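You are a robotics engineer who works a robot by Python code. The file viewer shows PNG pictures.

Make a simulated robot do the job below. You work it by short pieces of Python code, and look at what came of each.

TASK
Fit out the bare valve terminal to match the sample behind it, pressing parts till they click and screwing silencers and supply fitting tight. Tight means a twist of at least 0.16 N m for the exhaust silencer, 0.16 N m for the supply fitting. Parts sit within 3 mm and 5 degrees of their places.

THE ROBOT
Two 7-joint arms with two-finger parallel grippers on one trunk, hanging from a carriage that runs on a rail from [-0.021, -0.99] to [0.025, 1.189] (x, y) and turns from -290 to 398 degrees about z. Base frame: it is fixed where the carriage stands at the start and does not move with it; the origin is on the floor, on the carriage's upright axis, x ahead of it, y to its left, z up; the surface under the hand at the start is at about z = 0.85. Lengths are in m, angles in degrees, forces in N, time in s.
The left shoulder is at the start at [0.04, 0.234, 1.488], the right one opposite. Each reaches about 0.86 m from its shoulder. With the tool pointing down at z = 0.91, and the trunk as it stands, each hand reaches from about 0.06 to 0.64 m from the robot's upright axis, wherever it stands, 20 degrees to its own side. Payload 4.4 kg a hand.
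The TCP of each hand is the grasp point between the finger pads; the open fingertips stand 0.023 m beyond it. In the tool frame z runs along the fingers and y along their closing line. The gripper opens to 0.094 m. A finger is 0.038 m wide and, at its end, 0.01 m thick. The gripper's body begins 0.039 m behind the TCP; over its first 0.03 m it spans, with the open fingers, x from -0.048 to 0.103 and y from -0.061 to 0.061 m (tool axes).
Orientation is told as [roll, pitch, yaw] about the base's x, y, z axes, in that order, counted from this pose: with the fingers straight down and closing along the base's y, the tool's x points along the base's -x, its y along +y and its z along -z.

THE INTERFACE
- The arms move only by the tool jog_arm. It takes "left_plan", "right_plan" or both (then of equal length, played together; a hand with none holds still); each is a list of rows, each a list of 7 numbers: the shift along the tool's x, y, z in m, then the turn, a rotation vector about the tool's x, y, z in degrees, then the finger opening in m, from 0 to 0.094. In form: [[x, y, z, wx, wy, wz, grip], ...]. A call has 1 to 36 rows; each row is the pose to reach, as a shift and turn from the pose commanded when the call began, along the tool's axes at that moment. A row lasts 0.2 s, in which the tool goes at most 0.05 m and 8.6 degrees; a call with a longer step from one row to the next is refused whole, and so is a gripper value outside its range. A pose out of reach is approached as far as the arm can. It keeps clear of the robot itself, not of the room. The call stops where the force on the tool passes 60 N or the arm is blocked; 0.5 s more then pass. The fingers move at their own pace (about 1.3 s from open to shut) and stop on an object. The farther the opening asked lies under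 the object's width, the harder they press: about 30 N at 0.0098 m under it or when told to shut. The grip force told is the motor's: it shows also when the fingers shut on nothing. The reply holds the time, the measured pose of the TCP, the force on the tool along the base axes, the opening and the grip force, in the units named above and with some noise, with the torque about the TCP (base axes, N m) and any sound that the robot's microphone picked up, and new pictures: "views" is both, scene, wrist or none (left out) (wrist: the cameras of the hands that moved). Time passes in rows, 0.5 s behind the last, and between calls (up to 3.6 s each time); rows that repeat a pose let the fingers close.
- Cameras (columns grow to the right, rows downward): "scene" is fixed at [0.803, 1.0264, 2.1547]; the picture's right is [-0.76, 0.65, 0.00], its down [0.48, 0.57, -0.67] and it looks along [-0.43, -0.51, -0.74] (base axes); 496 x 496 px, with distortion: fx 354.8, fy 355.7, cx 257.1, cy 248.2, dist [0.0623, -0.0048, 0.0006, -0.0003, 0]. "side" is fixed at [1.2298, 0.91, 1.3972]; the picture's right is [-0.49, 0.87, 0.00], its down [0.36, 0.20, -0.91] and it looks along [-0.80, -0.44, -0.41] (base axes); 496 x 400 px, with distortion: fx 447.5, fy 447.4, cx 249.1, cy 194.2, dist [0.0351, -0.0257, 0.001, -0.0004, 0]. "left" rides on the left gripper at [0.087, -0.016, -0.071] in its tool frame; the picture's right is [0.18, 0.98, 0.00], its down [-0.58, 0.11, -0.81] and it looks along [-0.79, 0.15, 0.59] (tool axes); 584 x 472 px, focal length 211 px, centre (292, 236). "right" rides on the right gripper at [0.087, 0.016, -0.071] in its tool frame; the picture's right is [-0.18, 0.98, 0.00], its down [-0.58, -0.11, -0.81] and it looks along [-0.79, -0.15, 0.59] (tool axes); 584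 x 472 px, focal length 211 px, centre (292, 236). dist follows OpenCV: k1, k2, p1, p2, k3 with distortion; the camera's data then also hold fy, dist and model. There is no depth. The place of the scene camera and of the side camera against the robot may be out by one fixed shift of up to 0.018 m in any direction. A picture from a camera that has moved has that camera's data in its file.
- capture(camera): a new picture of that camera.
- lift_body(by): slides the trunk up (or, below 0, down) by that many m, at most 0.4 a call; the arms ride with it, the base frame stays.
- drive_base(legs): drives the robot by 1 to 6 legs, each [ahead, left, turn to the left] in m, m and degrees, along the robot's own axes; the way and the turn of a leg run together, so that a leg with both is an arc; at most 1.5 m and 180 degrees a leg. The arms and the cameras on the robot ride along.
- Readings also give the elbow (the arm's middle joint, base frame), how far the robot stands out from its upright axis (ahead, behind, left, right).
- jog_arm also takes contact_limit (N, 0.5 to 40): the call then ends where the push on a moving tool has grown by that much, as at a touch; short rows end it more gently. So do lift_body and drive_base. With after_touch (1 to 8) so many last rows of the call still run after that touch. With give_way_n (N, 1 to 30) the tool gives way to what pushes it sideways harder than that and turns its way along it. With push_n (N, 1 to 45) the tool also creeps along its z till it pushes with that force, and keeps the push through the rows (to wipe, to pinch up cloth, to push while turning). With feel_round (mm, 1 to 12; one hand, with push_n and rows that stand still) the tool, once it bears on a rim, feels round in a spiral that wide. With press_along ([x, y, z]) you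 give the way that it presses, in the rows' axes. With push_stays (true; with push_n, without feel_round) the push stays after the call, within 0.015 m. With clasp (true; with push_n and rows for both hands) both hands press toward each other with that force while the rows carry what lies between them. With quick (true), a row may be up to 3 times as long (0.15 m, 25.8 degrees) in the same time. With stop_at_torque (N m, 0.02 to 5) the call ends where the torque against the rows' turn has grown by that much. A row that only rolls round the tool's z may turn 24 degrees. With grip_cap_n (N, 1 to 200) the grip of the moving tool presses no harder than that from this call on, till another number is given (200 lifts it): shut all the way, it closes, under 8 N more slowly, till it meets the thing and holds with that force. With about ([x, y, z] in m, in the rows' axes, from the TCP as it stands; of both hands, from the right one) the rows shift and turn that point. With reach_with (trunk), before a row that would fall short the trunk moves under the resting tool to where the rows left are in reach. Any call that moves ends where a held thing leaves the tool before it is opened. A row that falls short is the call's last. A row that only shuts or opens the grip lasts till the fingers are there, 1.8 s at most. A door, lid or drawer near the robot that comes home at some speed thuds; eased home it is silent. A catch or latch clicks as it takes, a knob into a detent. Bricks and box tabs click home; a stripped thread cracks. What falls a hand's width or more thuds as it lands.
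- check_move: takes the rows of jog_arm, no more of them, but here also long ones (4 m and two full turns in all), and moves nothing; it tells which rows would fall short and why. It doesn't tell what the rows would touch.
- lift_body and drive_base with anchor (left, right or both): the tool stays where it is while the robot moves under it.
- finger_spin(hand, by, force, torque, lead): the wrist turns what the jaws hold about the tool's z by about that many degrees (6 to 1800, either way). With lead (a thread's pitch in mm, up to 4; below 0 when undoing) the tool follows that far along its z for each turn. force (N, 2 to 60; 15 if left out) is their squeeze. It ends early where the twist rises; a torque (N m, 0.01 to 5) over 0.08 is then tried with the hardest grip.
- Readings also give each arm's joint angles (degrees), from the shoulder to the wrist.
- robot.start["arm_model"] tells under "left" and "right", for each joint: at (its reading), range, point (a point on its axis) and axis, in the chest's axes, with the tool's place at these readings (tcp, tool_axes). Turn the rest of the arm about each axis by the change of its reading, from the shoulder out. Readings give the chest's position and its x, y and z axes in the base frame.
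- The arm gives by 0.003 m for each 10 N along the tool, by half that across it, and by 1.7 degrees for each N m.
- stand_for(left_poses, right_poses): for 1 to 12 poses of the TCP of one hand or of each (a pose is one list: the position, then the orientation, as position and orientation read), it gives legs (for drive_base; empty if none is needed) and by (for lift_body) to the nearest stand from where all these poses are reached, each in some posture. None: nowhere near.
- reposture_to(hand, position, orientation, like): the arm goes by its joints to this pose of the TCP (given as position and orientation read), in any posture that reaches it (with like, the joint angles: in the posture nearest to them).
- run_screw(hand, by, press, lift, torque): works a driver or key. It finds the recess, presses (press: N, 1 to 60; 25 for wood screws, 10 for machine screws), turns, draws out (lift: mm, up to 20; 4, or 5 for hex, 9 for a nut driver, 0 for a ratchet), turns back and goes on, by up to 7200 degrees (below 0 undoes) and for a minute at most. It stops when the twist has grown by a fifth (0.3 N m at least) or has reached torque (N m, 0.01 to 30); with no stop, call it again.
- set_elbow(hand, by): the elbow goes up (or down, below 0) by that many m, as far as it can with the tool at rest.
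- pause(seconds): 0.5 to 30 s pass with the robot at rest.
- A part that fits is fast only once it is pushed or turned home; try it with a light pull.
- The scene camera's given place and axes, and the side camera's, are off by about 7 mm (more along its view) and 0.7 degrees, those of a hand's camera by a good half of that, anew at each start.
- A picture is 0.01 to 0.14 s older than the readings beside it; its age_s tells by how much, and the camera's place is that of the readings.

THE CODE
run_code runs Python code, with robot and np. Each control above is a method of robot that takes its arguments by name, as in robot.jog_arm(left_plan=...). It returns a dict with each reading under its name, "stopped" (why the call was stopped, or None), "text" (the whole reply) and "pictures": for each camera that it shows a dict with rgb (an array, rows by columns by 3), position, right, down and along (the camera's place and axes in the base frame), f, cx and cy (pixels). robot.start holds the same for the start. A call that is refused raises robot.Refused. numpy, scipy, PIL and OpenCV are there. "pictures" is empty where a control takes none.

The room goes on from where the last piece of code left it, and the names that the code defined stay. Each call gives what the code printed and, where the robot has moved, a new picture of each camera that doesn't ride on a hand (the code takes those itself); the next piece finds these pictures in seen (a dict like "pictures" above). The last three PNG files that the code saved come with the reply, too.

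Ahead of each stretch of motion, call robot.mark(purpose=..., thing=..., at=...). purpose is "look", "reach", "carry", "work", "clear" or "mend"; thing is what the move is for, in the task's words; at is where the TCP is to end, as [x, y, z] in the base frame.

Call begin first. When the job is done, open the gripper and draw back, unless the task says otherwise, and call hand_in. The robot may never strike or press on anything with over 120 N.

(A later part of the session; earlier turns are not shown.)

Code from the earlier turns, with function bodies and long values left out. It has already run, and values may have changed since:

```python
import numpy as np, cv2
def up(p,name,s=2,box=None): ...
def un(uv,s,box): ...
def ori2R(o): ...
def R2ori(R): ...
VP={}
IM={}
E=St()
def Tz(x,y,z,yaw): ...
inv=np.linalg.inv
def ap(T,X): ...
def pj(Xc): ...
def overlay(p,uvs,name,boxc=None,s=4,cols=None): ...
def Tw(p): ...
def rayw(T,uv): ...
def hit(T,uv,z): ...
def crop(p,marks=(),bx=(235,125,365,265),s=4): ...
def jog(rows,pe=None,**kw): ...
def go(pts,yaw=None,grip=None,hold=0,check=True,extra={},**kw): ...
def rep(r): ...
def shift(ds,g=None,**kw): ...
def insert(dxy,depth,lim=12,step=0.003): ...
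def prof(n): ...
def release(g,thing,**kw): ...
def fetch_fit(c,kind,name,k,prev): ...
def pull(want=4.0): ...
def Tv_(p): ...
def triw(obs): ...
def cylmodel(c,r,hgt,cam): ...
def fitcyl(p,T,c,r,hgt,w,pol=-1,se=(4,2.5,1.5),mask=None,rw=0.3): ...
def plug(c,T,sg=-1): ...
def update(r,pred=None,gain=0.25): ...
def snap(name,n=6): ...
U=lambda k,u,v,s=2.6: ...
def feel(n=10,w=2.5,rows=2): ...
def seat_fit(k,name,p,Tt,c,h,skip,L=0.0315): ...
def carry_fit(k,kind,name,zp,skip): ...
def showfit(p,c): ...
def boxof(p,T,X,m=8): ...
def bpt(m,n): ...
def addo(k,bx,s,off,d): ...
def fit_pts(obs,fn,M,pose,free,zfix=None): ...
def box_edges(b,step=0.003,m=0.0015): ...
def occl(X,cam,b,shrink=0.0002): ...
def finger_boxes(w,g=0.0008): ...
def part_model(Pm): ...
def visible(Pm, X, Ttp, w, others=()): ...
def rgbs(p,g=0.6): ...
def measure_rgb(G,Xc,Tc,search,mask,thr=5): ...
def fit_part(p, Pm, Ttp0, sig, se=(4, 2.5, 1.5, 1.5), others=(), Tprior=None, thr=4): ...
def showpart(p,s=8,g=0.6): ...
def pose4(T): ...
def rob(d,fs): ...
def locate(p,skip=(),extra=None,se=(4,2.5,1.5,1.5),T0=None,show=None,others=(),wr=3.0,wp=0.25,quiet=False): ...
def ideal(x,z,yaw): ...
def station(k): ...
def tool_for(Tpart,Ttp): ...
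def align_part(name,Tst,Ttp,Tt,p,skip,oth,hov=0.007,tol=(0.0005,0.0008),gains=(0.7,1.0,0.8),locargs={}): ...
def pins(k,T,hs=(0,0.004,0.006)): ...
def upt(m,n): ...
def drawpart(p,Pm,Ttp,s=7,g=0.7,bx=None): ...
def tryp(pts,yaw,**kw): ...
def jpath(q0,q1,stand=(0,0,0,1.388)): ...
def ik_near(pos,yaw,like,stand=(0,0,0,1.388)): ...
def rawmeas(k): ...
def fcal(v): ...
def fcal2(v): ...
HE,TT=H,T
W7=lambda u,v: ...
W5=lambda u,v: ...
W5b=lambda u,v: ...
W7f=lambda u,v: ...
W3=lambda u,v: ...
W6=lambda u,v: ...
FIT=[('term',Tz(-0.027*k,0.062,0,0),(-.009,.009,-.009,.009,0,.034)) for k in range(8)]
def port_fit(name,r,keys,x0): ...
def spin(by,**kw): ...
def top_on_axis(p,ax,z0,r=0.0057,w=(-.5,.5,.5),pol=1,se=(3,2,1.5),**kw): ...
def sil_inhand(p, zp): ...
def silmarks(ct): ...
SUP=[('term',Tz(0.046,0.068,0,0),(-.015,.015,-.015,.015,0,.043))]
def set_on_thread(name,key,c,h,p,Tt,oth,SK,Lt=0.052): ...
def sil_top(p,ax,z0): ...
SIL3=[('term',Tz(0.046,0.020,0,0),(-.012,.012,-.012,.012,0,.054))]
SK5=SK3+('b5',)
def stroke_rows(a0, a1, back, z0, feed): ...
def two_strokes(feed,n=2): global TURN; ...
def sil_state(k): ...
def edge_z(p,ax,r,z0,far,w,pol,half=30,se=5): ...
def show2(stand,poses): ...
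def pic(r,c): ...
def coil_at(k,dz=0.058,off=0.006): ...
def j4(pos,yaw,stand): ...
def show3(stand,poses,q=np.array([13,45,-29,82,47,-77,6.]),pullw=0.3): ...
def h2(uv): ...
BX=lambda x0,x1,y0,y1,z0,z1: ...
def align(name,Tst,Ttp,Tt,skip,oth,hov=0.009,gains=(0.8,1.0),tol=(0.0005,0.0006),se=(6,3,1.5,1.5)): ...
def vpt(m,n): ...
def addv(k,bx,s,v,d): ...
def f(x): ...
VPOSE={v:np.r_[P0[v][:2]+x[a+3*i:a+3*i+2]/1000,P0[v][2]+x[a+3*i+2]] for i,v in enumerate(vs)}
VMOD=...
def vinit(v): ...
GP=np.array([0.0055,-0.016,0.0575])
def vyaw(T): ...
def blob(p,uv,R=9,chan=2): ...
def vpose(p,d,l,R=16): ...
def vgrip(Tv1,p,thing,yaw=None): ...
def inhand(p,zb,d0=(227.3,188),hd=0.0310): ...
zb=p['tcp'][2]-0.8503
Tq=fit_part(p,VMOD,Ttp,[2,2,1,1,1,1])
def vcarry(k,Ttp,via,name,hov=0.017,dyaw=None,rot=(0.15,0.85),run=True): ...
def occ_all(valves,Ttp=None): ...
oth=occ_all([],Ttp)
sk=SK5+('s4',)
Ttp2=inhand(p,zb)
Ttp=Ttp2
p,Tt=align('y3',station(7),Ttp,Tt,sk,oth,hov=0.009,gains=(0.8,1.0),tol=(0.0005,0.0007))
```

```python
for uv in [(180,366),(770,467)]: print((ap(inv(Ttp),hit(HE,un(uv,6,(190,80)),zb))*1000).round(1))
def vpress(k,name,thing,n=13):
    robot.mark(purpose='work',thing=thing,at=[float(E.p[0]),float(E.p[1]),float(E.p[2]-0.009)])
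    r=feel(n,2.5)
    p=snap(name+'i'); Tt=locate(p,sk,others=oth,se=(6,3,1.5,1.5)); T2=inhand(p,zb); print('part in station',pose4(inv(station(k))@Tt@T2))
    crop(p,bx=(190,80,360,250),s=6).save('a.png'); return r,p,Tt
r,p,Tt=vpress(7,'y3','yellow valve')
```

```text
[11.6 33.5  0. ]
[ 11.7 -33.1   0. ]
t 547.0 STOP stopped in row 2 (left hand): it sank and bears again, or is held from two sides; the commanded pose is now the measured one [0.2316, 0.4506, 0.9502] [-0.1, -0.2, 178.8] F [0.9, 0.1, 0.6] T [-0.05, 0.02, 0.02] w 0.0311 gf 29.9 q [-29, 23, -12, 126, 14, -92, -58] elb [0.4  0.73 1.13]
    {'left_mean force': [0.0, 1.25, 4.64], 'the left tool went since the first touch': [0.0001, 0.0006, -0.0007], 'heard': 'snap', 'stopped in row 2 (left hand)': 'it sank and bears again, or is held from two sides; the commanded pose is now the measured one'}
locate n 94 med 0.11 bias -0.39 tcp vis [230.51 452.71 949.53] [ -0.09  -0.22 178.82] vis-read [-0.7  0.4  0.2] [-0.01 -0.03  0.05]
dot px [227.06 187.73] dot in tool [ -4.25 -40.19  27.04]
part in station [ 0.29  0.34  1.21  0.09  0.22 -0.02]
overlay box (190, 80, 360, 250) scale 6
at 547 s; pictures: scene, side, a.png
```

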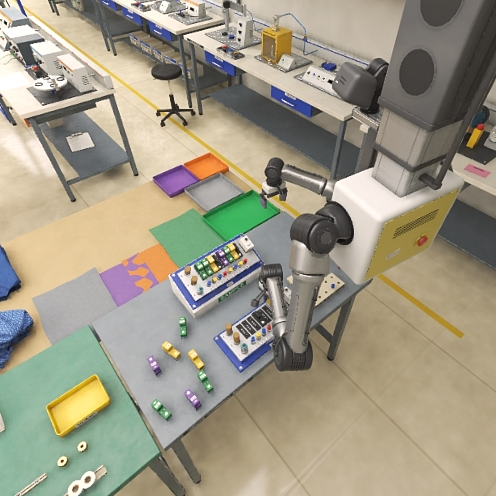

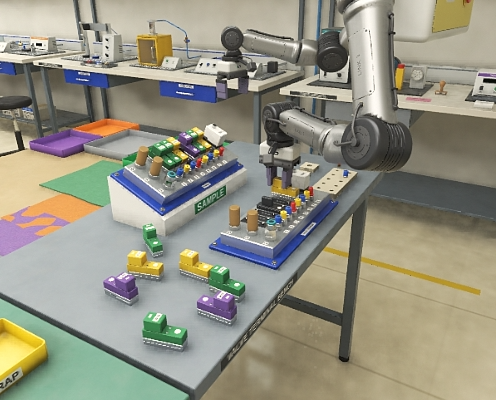

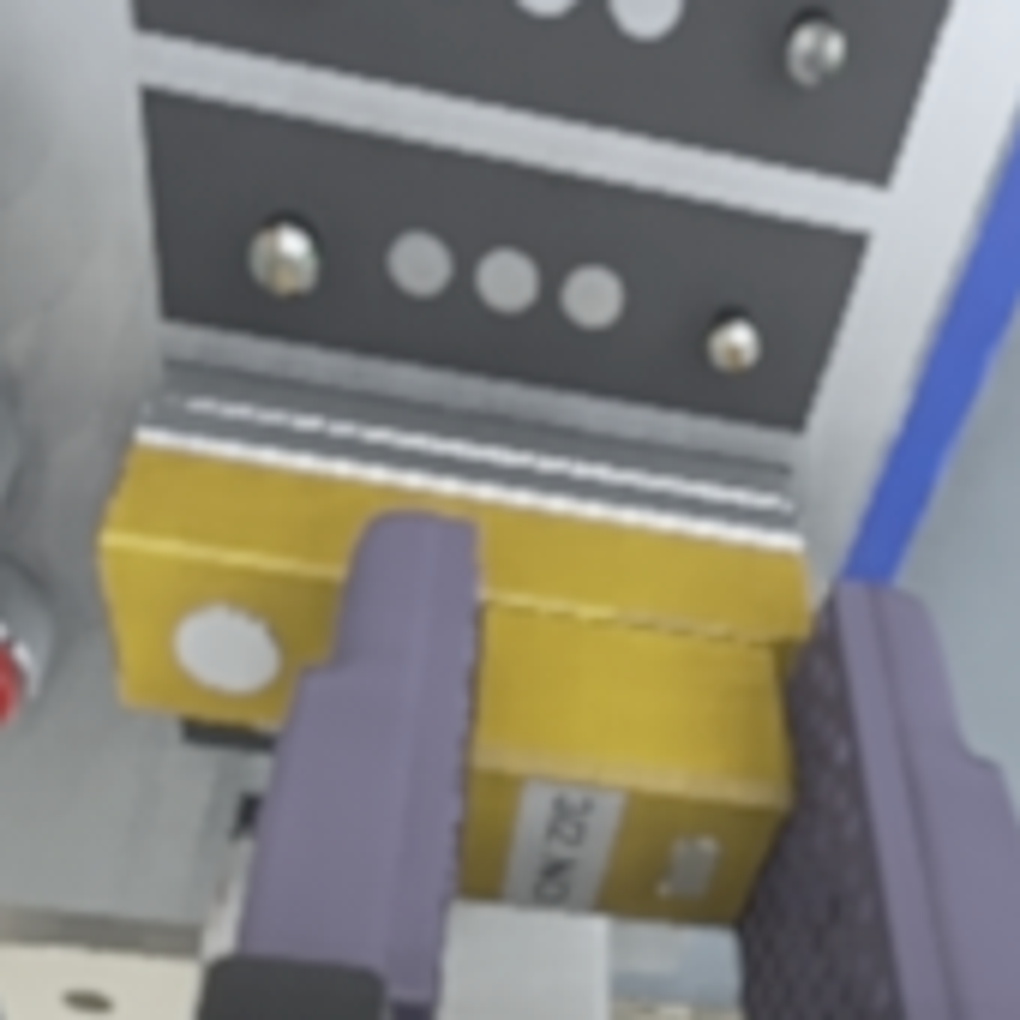

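```python
r=pull(4.0)
if r['held']: release(0.042,'yellow valve')
A_,B_=Tw(IM['d1']),Tw(IM['y3h'])
for n,a,b in [('plate',(533,179),(1050,472)),('wedge top',(547,152),(1026,450)),('wedge bot',(546,130),(981,390)),('alu',(489,212),(1068,568)),('supply',(393,253),(1076,695)),('screw',(512,197),(1053,503))]:
    print(n,triw([(A_,h2(a)),(B_,h2(b))]))
Tv0=vinit('g1'); g=ap(Tv0,GP); Rg=ori2R([0,0,vyaw(Tv0)])
for c in [(-0.048,0.061,-0.039),(-0.048,-0.061,-0.039),(0,0.061,-0.039),(0,-0.061,-0.039)]: print(c,(g+Rg@c).round(3))
```

```text
t 547.6  [0.2316, 0.4507, 0.9502] [-0.1, -0.2, 178.8] F [0.1, -0.3, -6.6] T [-0.05, 0.06, 0.01] w 0.0311 gf 30.6 q [-29, 23, -12, 126, 14, -92, -58] elb [0.4  0.73 1.13]
   pull 1.6 mm, rose 0.0, held True
t 549.3  [0.2315, 0.4506, 0.9502] [-0.1, -0.2, 178.8] F [0.9, 0.6, -0.3] T [-0.02, -0.02, 0.02] w 0.0422 gf 0.0 q [-29, 23, -12, 126, 14, -92, -58] elb [0.4  0.73 1.13]
    {'left_mean force': [-0.2, -0.01, -0.35]}
plate (array([486.91, 265.37, 906.19]), [array([0.8, 1. ]), array([-1.8,  0.4])])
wedge top (array([493.02, 276.75, 897.88]), [array([0.5, 0.7]), array([-1.2,  0.3])])
wedge bot (array([491.68, 274.65, 856.12]), [array([1.2, 1.6]), array([-2.4,  0.9])])
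alu (array([466.58, 262.05, 945.25]), [array([-0.2, -0.2]), array([ 0.4, -0. ])])
supply (array([432.37, 258.67, 992.15]), [array([0.4, 0.4]), array([-0.6,  0. ])])
screw (array([475.88, 258.94, 916.15]), [array([0.3, 0.3]), array([-0.6,  0.1])])
(-0.048, 0.061, -0.039) [0.478 0.245 0.948]
(-0.048, -0.061, -0.039) [0.542 0.348 0.948]
(0, 0.061, -0.039) [0.518 0.219 0.948]
(0, -0.061, -0.039) [0.583 0.323 0.948]
at 549 s; pictures: scene, side
```

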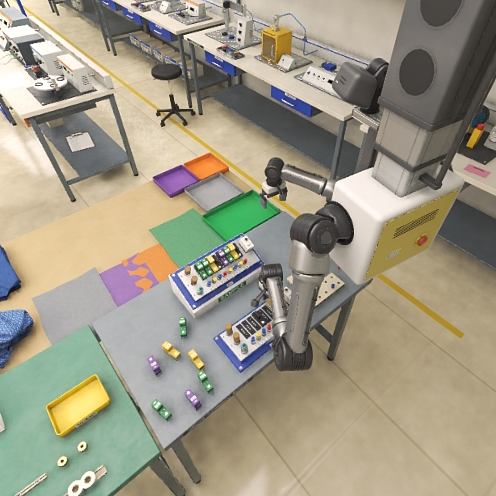

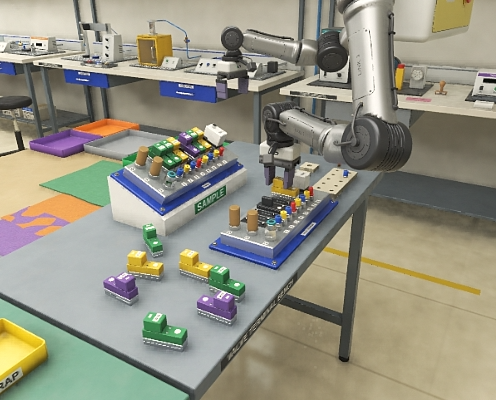

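```python
GP=np.array([0.006,-0.016,0.0575])
def vreach(v,thing,via,rot=(0.12,0.95),dyaw=None,run=True,z0=0.997):
    Tv0=vinit(v); g=ap(Tv0,GP); hv=g+[0,0,0.042]
    pts=[[E.p[0],E.p[1],z0]]+via+[hv+[0,0,0.02],hv]
    if not run: return tryp(pts,vyaw(Tv0),grip=0.046,rot=rot,gr=(0.2,0.9),rad=0.03,dyaw=dyaw)
    robot.mark(purpose='reach',thing=thing,at=[float(x) for x in g])
    go(pts,vyaw(Tv0),grip=0.046,rot=rot,gr=(0.2,0.9),rad=0.03,dyaw=dyaw)
    p=snap(v+'h'); C=inv(Tw(p))@Tv0; d,l=pj(ap(C,np.array([[0,0.024,0.031],[0,-0.024,0.0528]])))
    overlay(p,[np.array([d,l])],'a.png',(0,0,584,330),2); return p,d,l
t=vreach('g1','green valve',[[0.47,0.42,0.997]],run=False); print(t)
if t[1].startswith('every'): p,d,l=vreach('g1','green valve',[[0.47,0.42,0.997]]); print(d,l)
```

```text
(14, 'every row is in reach')
t 553.2  [0.5498, 0.2713, 0.9536] [0.1, 0.2, 148.5] F [0.0, 0.0, -0.5] T [0.0, 0.0, -0.05] w 0.0463 gf 0.1 q [-13, 54, 1, 82, 55, -73, -119] elb [0.54 0.58 1.23]
   rows 14 meas-target mm [-1.2  0.4  3.1]
overlay box (0, 0, 584, 330) scale 2
[239.4977 148.7682] [303.7007 177.2109]
at 553 s; pictures: scene, side, a.png
```

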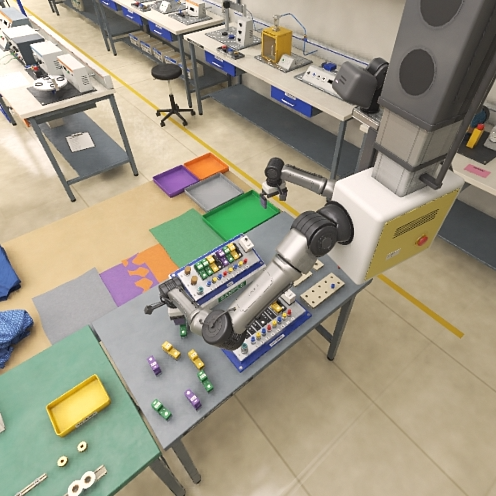

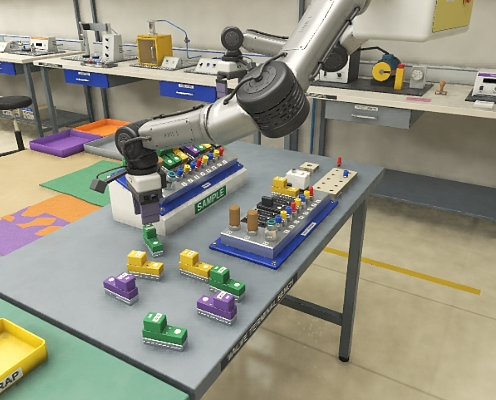

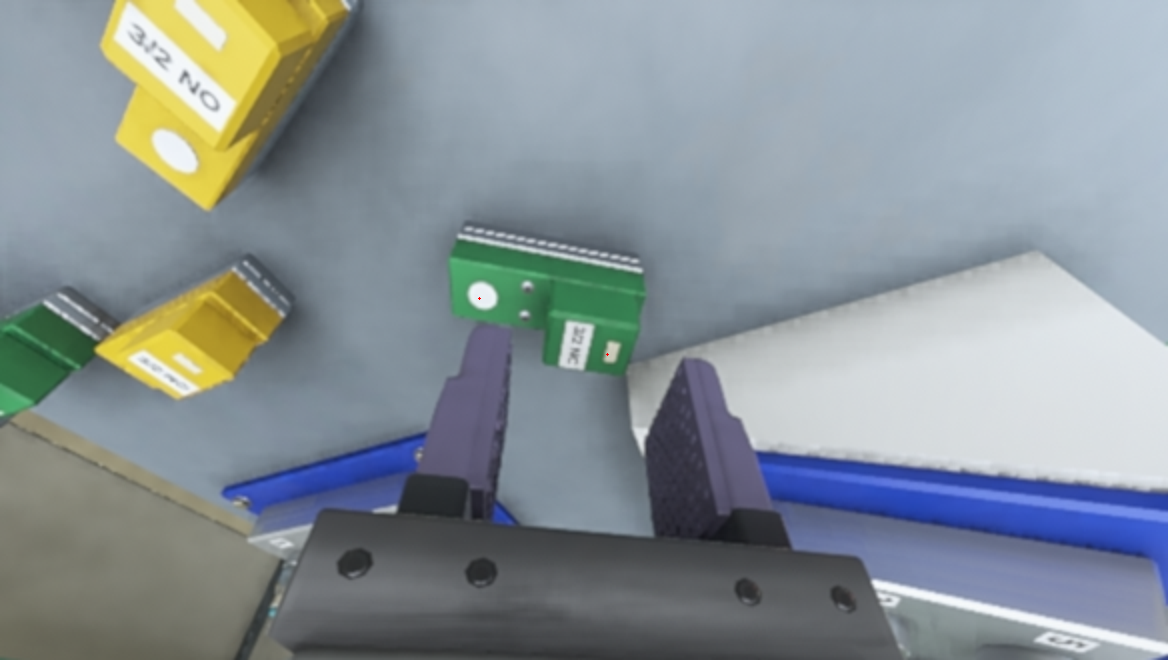

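```python
vp=vpose(p,h2((483,296)),h2((612,352)),10); print(vp,VPOSE['g1'])
Tv1=Tz(vp[0],vp[1],0.851,0.5*(vp[2]+VPOSE['g1'][2]))
r=vgrip(Tv1,p,'green valve')
p=snap('g1c'); crop(p,bx=(190,80,400,280),s=4).save('a.png')
zb=p['tcp'][2]-0.8500; print(zb); Ttp=inhand(p,zb)
```

```text
dot [0.567 0.307 0.881] led [0.5419 0.2659 0.9028] dist 48.2 yaw -31.4
[  0.5545   0.2864 -31.4248] [  0.5543   0.2877 -31.725 ]
to go [  0.9  -3.2 -44.7]
t 555.9  [0.5501, 0.2673, 0.9081] [0.0, 0.2, 148.5] F [0.7, -0.2, -0.5] T [0.04, -0.01, 0.02] w 0.0318 gf 29.6 q [-7, 50, -4, 72, 53, -69, -123] elb [0.52 0.57 1.2 ]
overlay box (190, 80, 400, 280) scale 4
0.05783521266065994
dot px [226.96 190.74] dot in tool [ -6.54 -40.34  26.84]
at 556 s; pictures: scene, side, a.png
```

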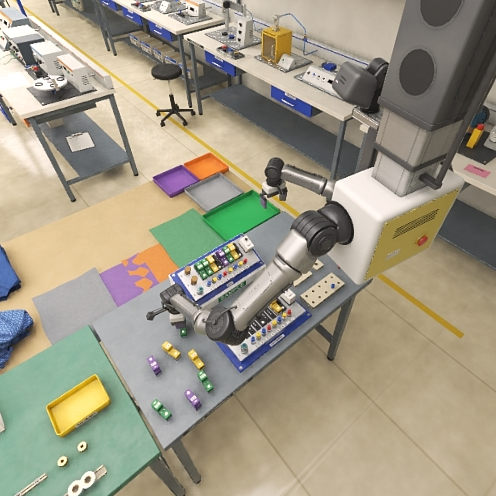

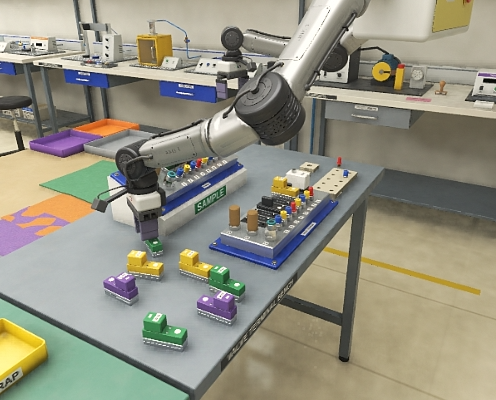

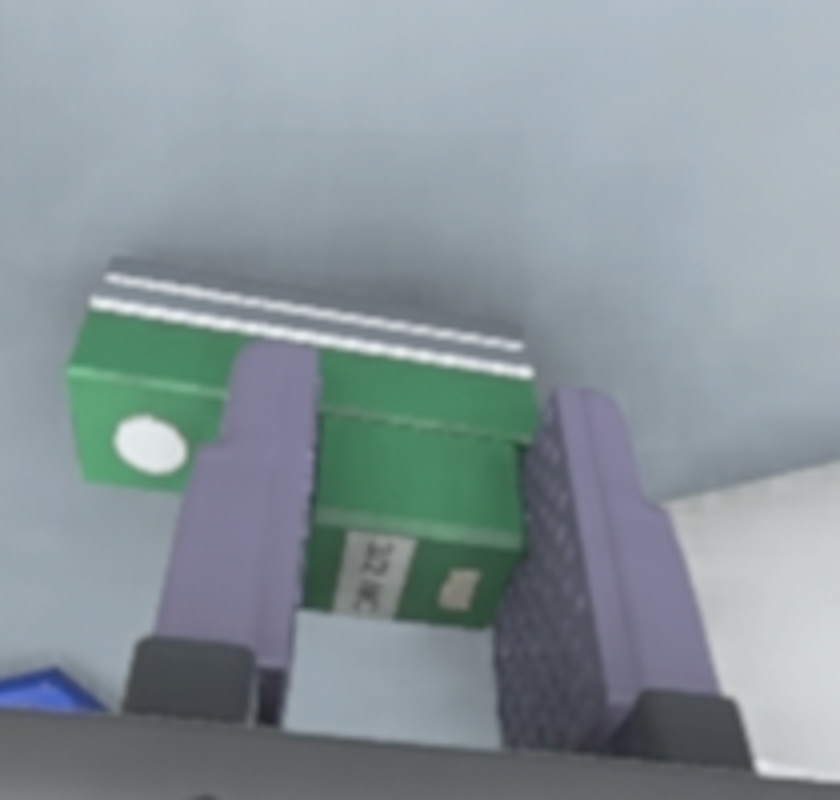

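```python
def vcarry(k,Ttp,via,name,hov=0.017,dyaw=None,rot=(0.15,0.8),run=True,dx=0.0015):
    Tg=station(k)@inv(Ttp); g=Tg[:3,3]+[dx,0.0005,hov]; yw=R2ori(Tg[:3,:3])[2]
    pts=[[E.p[0],E.p[1],via[0][2]]]+via[1:]+[g+[0.004,0,0.04],g]
    if not run: return tryp(pts,yw,rad=0.03,dyaw=dyaw,rot=rot)
    robot.mark(purpose='carry',thing=name,at=[float(v) for v in Tg[:3,3]])
    return go(pts,yw,rad=0.03,dyaw=dyaw,rot=rot)
via=[[0,0,0.99],[0.50,0.41,1.025],[0.39,0.452,1.022]]
t=vcarry(6,Ttp,via,'green valve',run=False); print(t)
if t[1].startswith('every'):
    r=vcarry(6,Ttp,via,'green valve')
    p=snap('g1s'); up(p,'a.png',2); oth=occ_all([7],Ttp); sk=SK5+('s4','s7')
    Tt=locate(p,sk,others=oth,se=(10,6,3,1.5,1.5),show='b.png'); Ttp=inhand(p,zb,(227,190.7)); print(pose4(inv(station(6))@Tt@Ttp))
```

```text
(15, 'every row is in reach')
t 559.3  [0.2612, 0.4507, 0.9611] [0.0, 0.1, 178.8] F [-0.4, 0.2, -0.3] T [0.02, -0.01, 0.0] w 0.0318 gf 30.2 q [-31, 27, -8, 128, 18, -91, -58] elb [0.43 0.73 1.15]
   rows 15 meas-target mm [ 0.4 -1.5 -4.1]
locate n 82 med 0.11 bias -0.39 tcp vis [261.21 451.63 961.82] [  0.02   0.02 178.87] vis-read [ 0.1 -0.5 -0.3] [ 0.01 -0.06  0.06]
overlay box (194, 0, 379, 166) scale 4
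dot px [227.11 190.7 ] dot in tool [ -6.5  -40.24  26.84]
[ 1.97 -0.19 13.65 -0.02 -0.02  0.04]
at 559 s; pictures: scene, side, a.png, b.png
```

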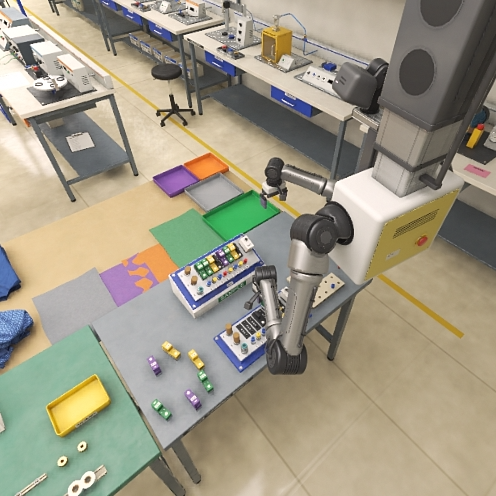

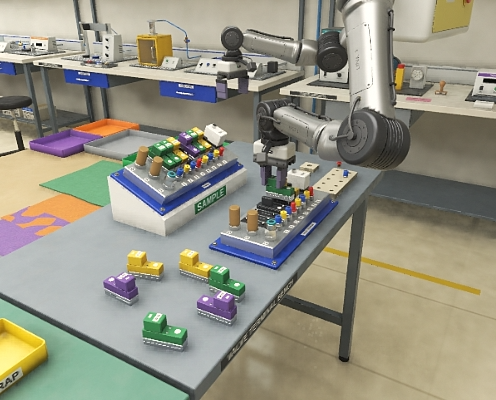

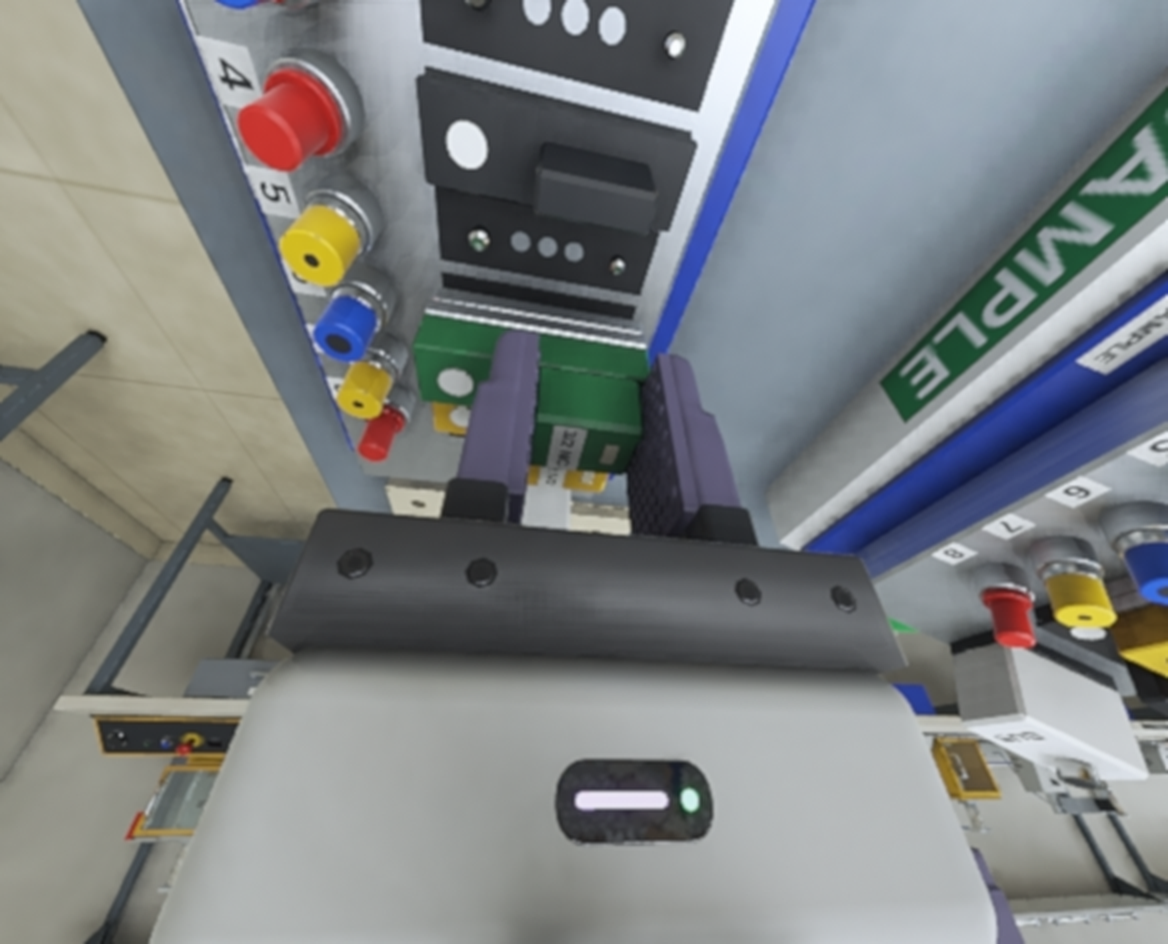

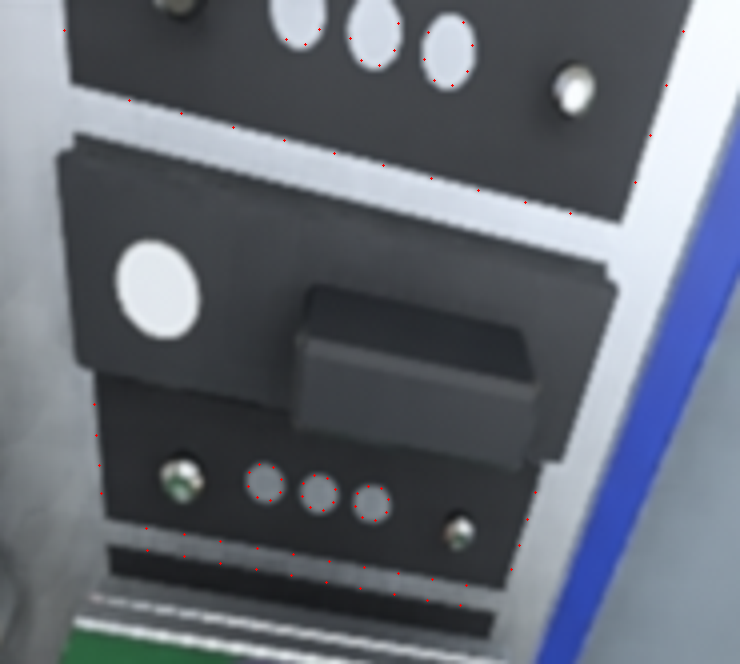

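```python
Tc=inv(station(4))@Tv_(p)
for uv,x in [((305,340),.0045),((533,385),.0045),((295,428),-.0045),((525,470),-.0045),((315,288),.0045)]:
    o,dd=rayw(Tc,un(uv,4,(194,0))); print('fin',((o+dd*(x-o[0])/dd[0])*1000).round(1))
p,Tt=align('g1',station(6),Ttp,Tt,sk,oth,hov=0.010,gains=(0.85,1.0),tol=(0.0005,0.0007))
D=pose4(inv(station(6))@Tt@Ttp)
if np.hypot(*D[:2])<0.9: r,p,Tt=vpress(6,'g1','green valve')
```

```text
fin [ 4.5  4.  30.6]
fin [  4.5 -23.9  28.9]
fin [-4.5  4.2 32.2]
fin [ -4.5 -25.6  30.7]
fin [ 4.5  3.8 12.4]
part in station [ 1.97 -0.19 13.65 -0.02 -0.02  0.04]
t 560.0  [0.2599, 0.4503, 0.958] [0.0, 0.1, 178.8] F [0.4, 0.7, -1.5] T [-0.01, -0.05, 0.01] w 0.0318 gf 30.0 q [-31, 27, -8, 127, 18, -91, -58] elb [0.43 0.73 1.14]
locate n 76 med 0.126 bias -0.39 tcp vis [259.2  451.54 958.19] [  0.     0.03 178.84] vis-read [-0.3 -0.  -0.5] [ 0.   -0.05  0.07]
part in station [-0.01 -0.31 10.02 -0.   -0.03  0.01]
t 564.3 STOP stopped in row 2 (left hand): it sank and bears again, or is held from two sides; the commanded pose is now the measured one [0.2591, 0.4512, 0.949] [0.0, 0.2, 178.8] F [0.2, 0.6, 0.3] T [-0.05, -0.01, -0.01] w 0.0318 gf 30.2 q [-31, 27, -9, 126, 18, -90, -58] elb [0.42 0.73 1.14]
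    {'left_mean force': [0.45, 1.73, 5.77], 'the left tool went since the first touch': [-0.0007, 0.0004, -0.0039], 'heard': 'snap', 'stopped in row 2 (left hand)': 'it sank and bears again, or is held from two sides; the commanded pose is now the measured one'}
locate n 69 med 0.126 bias -0.45 tcp vis [258.78 452.2  948.58] [ -0.09   0.15 178.85] vis-read [-0.1 -0.9 -0.2] [ 0.   -0.06  0.05]
dot px [227.11 190.55] dot in tool [ -6.37 -40.24  26.84]
part in station [-0.18  0.45  0.43  0.09 -0.15  0.01]
overlay box (190, 80, 360, 250) scale 6
at 564 s; pictures: scene, side, a.png
```

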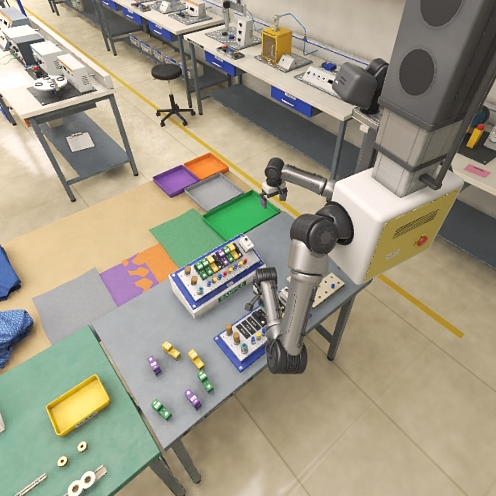

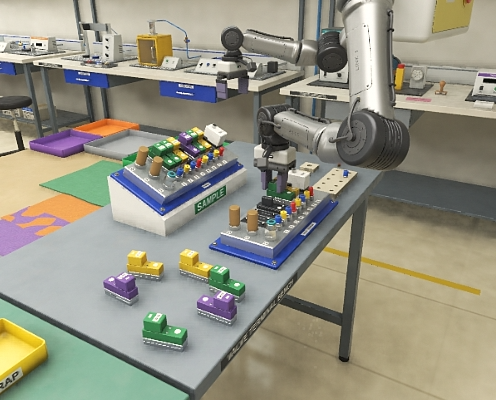

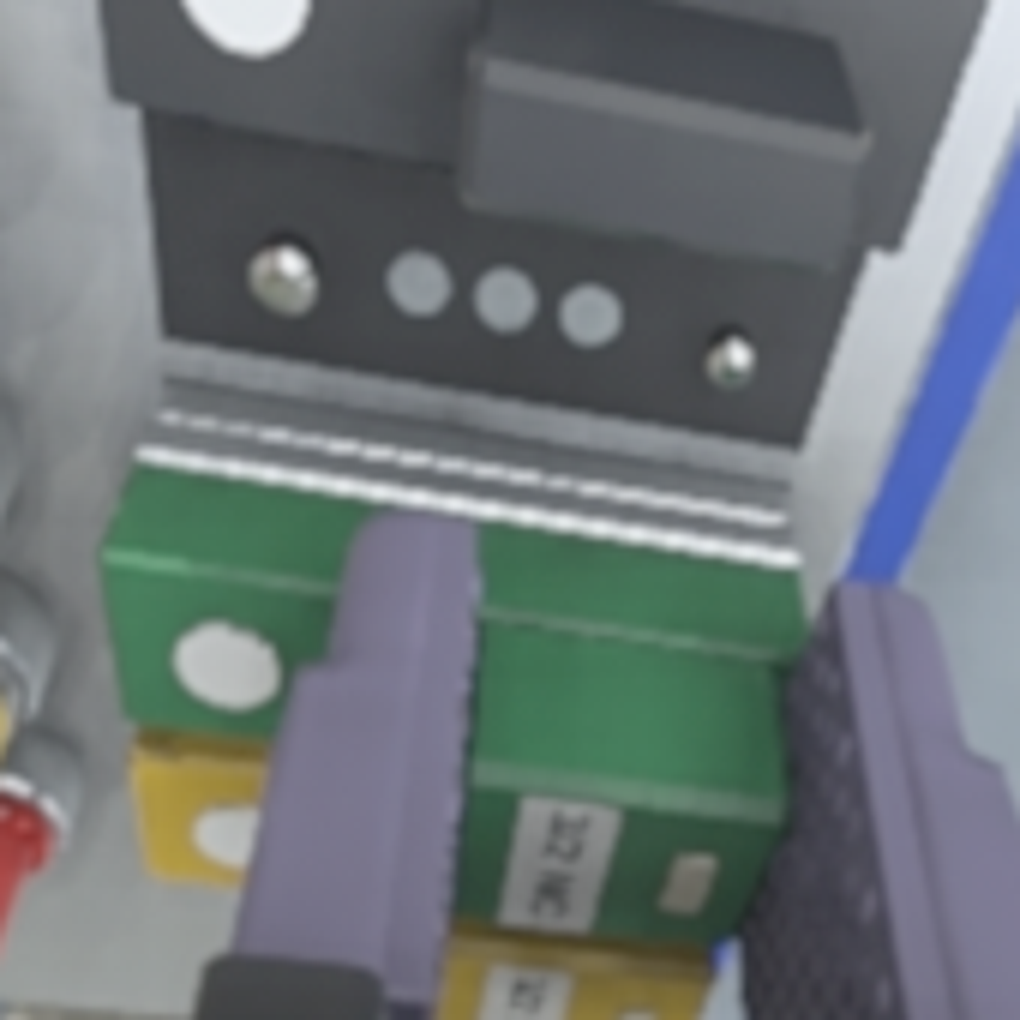

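```python
r=pull(3.5)
if r['held']: release(0.042,'green valve')
GP=np.array([0.005,-0.016,0.0578])
print(vyaw(vinit('p1')),vyaw(vinit('p2')))
print(vreach('p1','purple valve',[[0.47,0.43,1.0]],dyaw=177,rot=(0.08,0.97),run=False))
print(vreach('p2','purple valve',[[0.47,0.48,1.0]],dyaw=183,rot=(0.08,0.97),run=False))
```

```text
t 564.9  [0.2591, 0.4512, 0.949] [0.0, 0.2, 178.8] F [0.1, -0.6, -3.3] T [-0.05, 0.02, 0.03] w 0.0318 gf 30.6 q [-31, 27, -9, 126, 18, -89, -58] elb [0.42 0.73 1.14]
   pull 1.3 mm, rose 0.0, held True
t 566.4  [0.2587, 0.4511, 0.9494] [0.0, 0.2, 178.8] F [-0.3, -0.2, -0.8] T [-0.01, -0.01, -0.03] w 0.0425 gf 0.0 q [-31, 27, -9, 126, 18, -90, -58] elb [0.42 0.73 1.14]
    {'left_mean force': [0.36, -0.19, -1.16]}
-4.180000000000007 2.169999999999959
(27, 'every row is in reach')
(28, 'left hand would fall short: row 25, 26, 27, 28 (row 25: joint 1, 7 at its end (1 is at the shoulder); short by 0.007 m and 118.0 degrees; another posture of the arm reaches the last pose; with reach_with the robot looks for a plac')
at 566 s; pictures: scene, side
```

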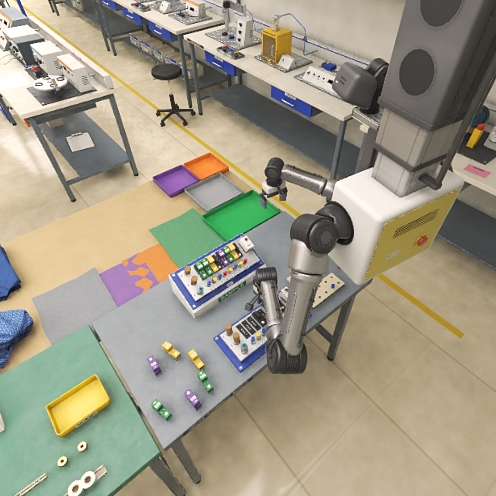

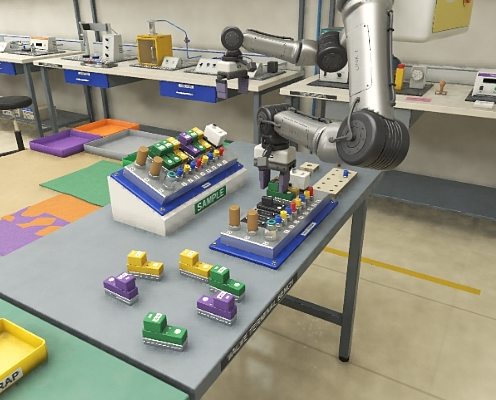

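```python
p,d,l=vreach('p1','purple valve',[[0.47,0.43,1.0]],dyaw=177,rot=(0.08,0.97)); print(d,l)
```

```text
t 572.3  [0.7142, 0.3668, 0.95] [0.0, 0.1, -4.2] F [0.2, 0.5, -0.6] T [-0.03, 0.02, -0.04] w 0.0454 gf 0.1 q [2, 31, 61, 61, 12, -90, 32] elb [0.45 0.55 1.15]
   rows 27 meas-target mm [-0.8  2.2 -0.8]
overlay box (0, 0, 584, 330) scale 2
[234.0148 152.2541] [298.608  181.0408]
at 572 s; pictures: scene, side, a.png
```

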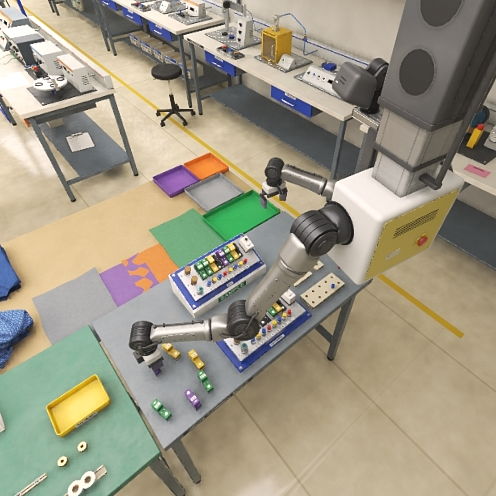

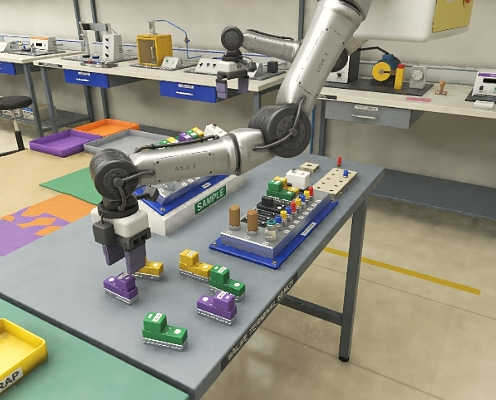

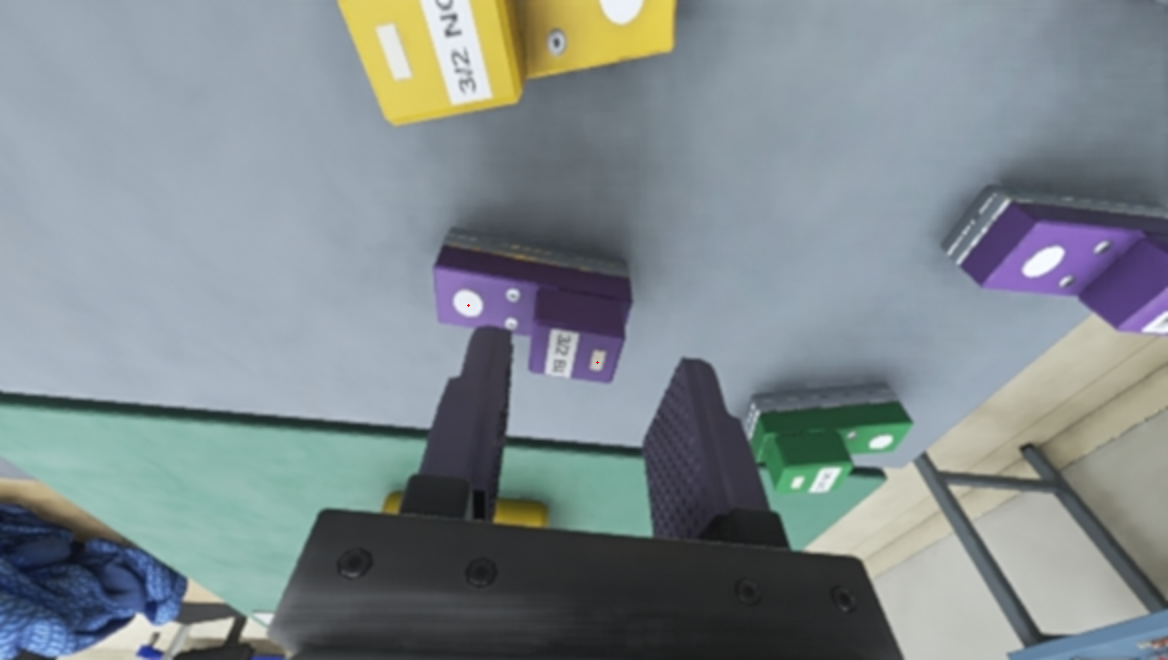

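```python
vp=vpose(p,h2((468,303)),h2((598,360)),10); print(vp,VPOSE['p1'])
VPOSE['g3']=vpose(p,h2((881,442)),h2((797,482)),7); print(VPOSE['g3'],VP['g3'])
Tv1=Tz(vp[0],vp[1],0.851,0.5*(vp[2]+VPOSE['p1'][2]))
r=vgrip(Tv1,p,'purple valve')
p=snap('p1c'); crop(p,bx=(190,80,400,280),s=4).save('a.png')
zb=p['tcp'][2]-0.8500; print(zb); Ttp=inhand(p,zb)
via=[[0,0,0.99],[0.50,0.43,1.025],[0.39,0.452,1.022]]
print(vcarry(5,Ttp,via,'purple valve',dyaw=-177,rot=(0.08,0.85),run=False,dx=0.001))
```

```text
dot [0.717  0.3238 0.881 ] led [0.7204 0.372  0.9028] dist 48.3 yaw 175.9
[  0.7187   0.3479 175.9122] [  0.7188   0.3483 175.8158]
dot [0.7726 0.529  0.881 ] led [0.7834 0.4818 0.9028] dist 48.5 yaw 13.0
[ 0.778   0.5054 12.9525] (array([0.7849, 0.4856, 0.906 ]), np.float64(12.439666820690121))
to go [  0.5  -2.8 -41. ]
t 574.0  [0.714, 0.3623, 0.9083] [0.1, 0.2, -4.2] F [0.2, -0.5, 0.2] T [0.01, 0.01, 0.01] w 0.031 gf 29.7 q [4, 32, 59, 50, 12, -82, 30] elb [0.45 0.54 1.15]
overlay box (190, 80, 400, 280) scale 4
0.058840874493982676
dot px [227.07 190.71] dot in tool [ -7.44 -40.49  27.84]
(31, 'every row is in reach')
at 574 s; pictures: scene, side, a.png
```

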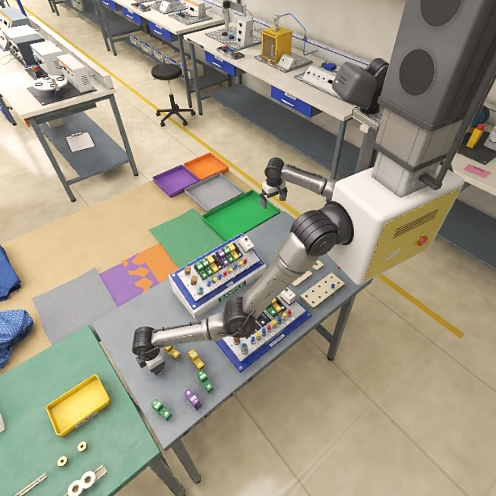

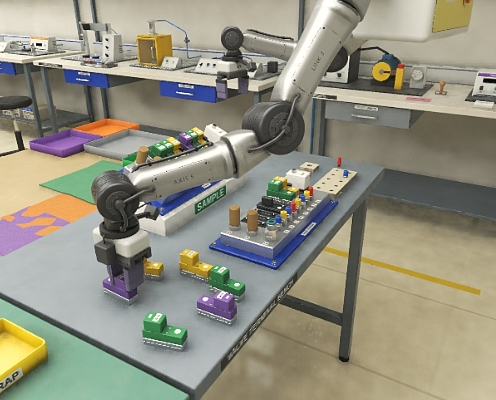

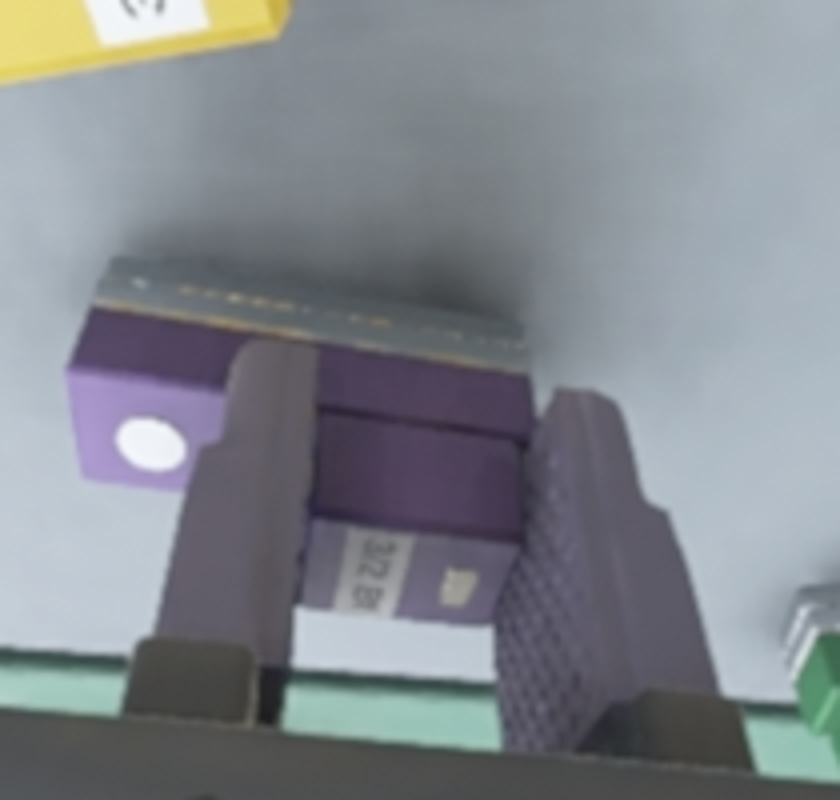

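```python
zb=0.0582; Ttp=inhand(p,zb)
via=[[0,0,1.0],[0.50,0.43,1.025],[0.39,0.452,1.022]]
r=vcarry(5,Ttp,via,'purple valve',dyaw=-177,rot=(0.08,0.85),dx=0.001)
p=snap('p1s'); up(p,'a.png',2); oth=occ_all([7,6],Ttp); sk=SK5+('s4','s7','s6')
Tt=locate(p,sk,others=oth,se=(10,6,3,1.5,1.5),show='b.png'); Ttp=inhand(p,zb,(227,190.7)); print(pose4(inv(station(5))@Tt@Ttp))
```

```text
dot px [227.07 190.71] dot in tool [ -6.84 -40.35  27.2 ]
t 580.5  [0.2894, 0.4491, 0.9672] [-0.1, 0.1, 178.8] F [0.8, -0.1, -1.1] T [-0.02, 0.01, 0.01] w 0.031 gf 29.9 q [-34, 27, -2, 128, 21, -91, -63] elb [0.43 0.74 1.16]
   rows 31 meas-target mm [ 1.8 -2.6  1.7]
locate n 82 med 0.091 bias -0.43 tcp vis [288.5  450.54 966.44] [ -0.1    0.11 178.8 ] vis-read [-0.4  0.  -1.1] [ 0.01 -0.02  0.03]
overlay box (196, 0, 376, 119) scale 4
dot px [227.03 190.21] dot in tool [ -6.43 -40.35  27.2 ]
[ 2.46 -0.48 17.93  0.1  -0.11 -0.04]
at 581 s; pictures: scene, side, a.png, b.png
```

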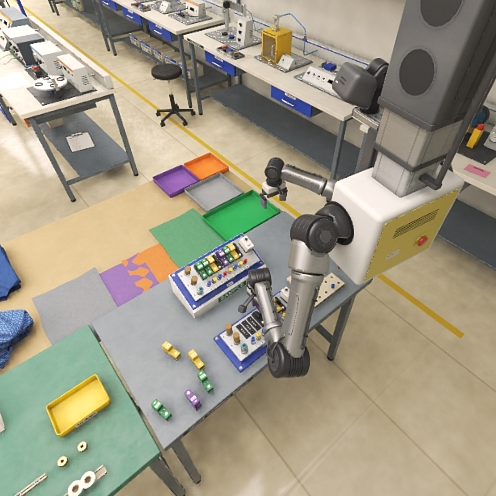

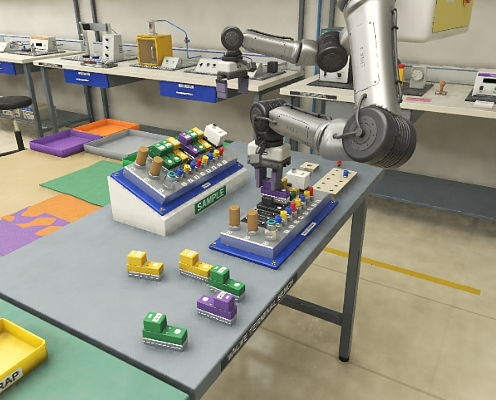

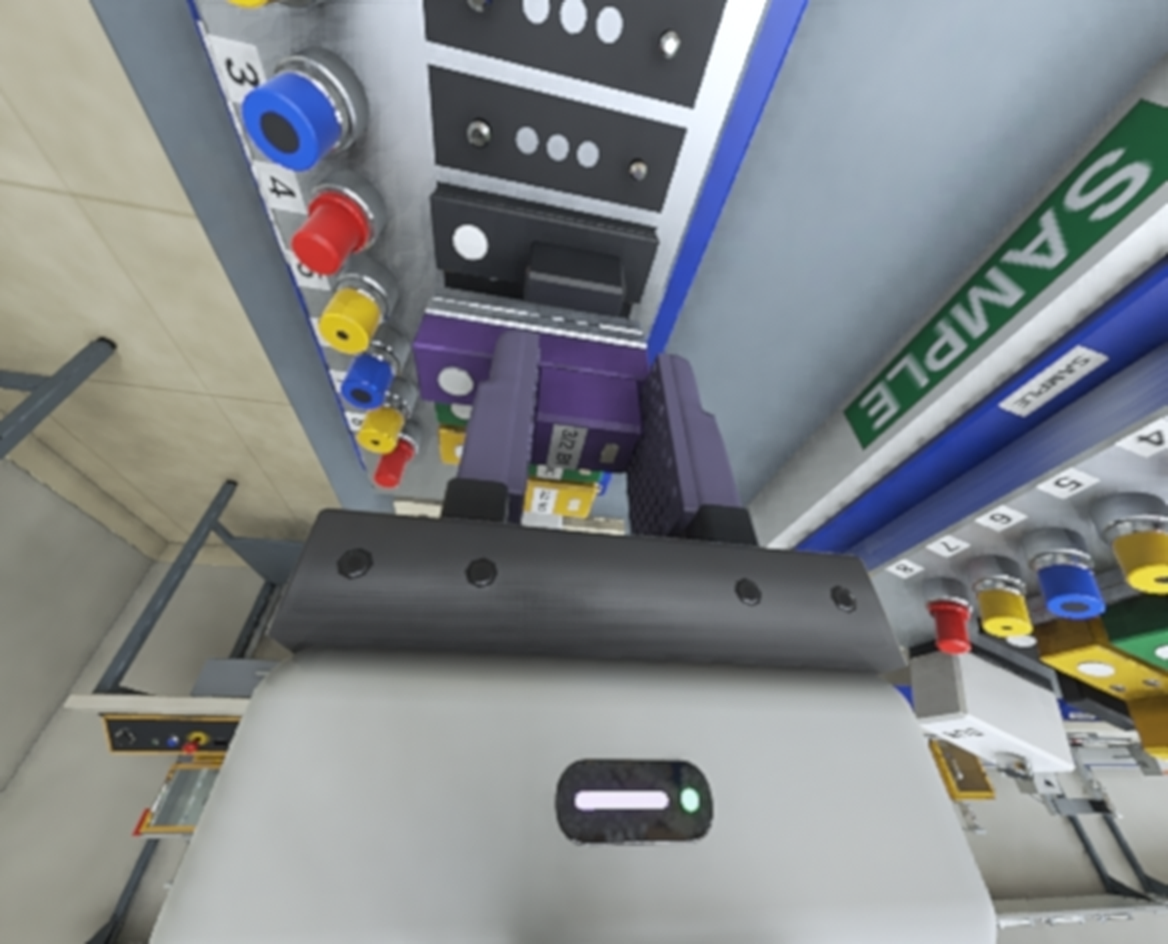

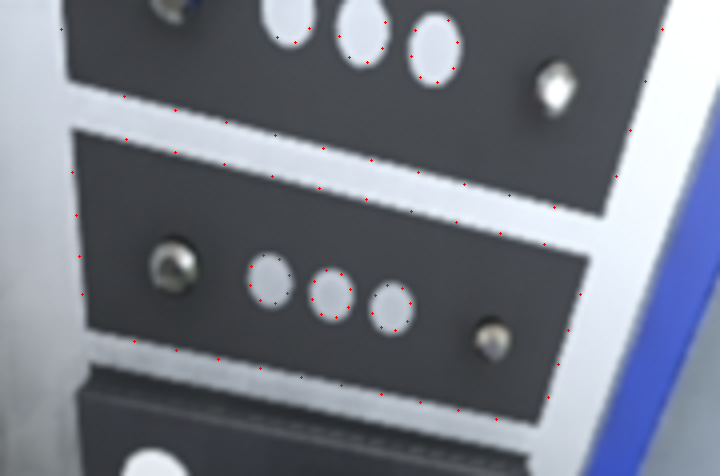

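```python
p,Tt=align('p1',station(5),Ttp,Tt,sk,oth,hov=0.011,gains=(0.9,1.0),tol=(0.0005,0.0006))
D=pose4(inv(station(5))@Tt@Ttp)
if np.hypot(*D[:2])<0.9: r,p,Tt=vpress(5,'p1','purple valve')
```

```text
part in station [ 2.46 -0.48 17.93  0.1  -0.11 -0.04]
t 581.2  [0.286, 0.4494, 0.9573] [-0.2, 0.2, 178.8] F [0.6, 0.6, 0.3] T [-0.03, 0.06, -0.01] w 0.031 gf 30.1 q [-33, 26, -2, 127, 20, -90, -64] elb [0.43 0.74 1.15]
locate n 74 med 0.089 bias -0.42 tcp vis [285.61 451.6  958.08] [ -0.21   0.13 178.82] vis-read [-0.3  0.1 -0.4] [ 0.   -0.02  0.03]
part in station [-0.43  0.61  9.61  0.21 -0.13 -0.01]
t 581.8  [0.2858, 0.4499, 0.9607] [-0.1, 0.1, 178.8] F [0.4, 0.4, -1.5] T [0.01, -0.01, -0.02] w 0.031 gf 30.4 q [-33, 26, -2, 127, 20, -90, -64] elb [0.43 0.74 1.15]
locate n 74 med 0.092 bias -0.41 tcp vis [285.87 449.95 958.78] [ -0.14   0.07 178.79] vis-read [ 0.5 -1.  -0.9] [ 0.01 -0.02  0.05]
part in station [-0.19 -1.09 10.29  0.14 -0.07 -0.05]
at 582 s; pictures: scene, side
```

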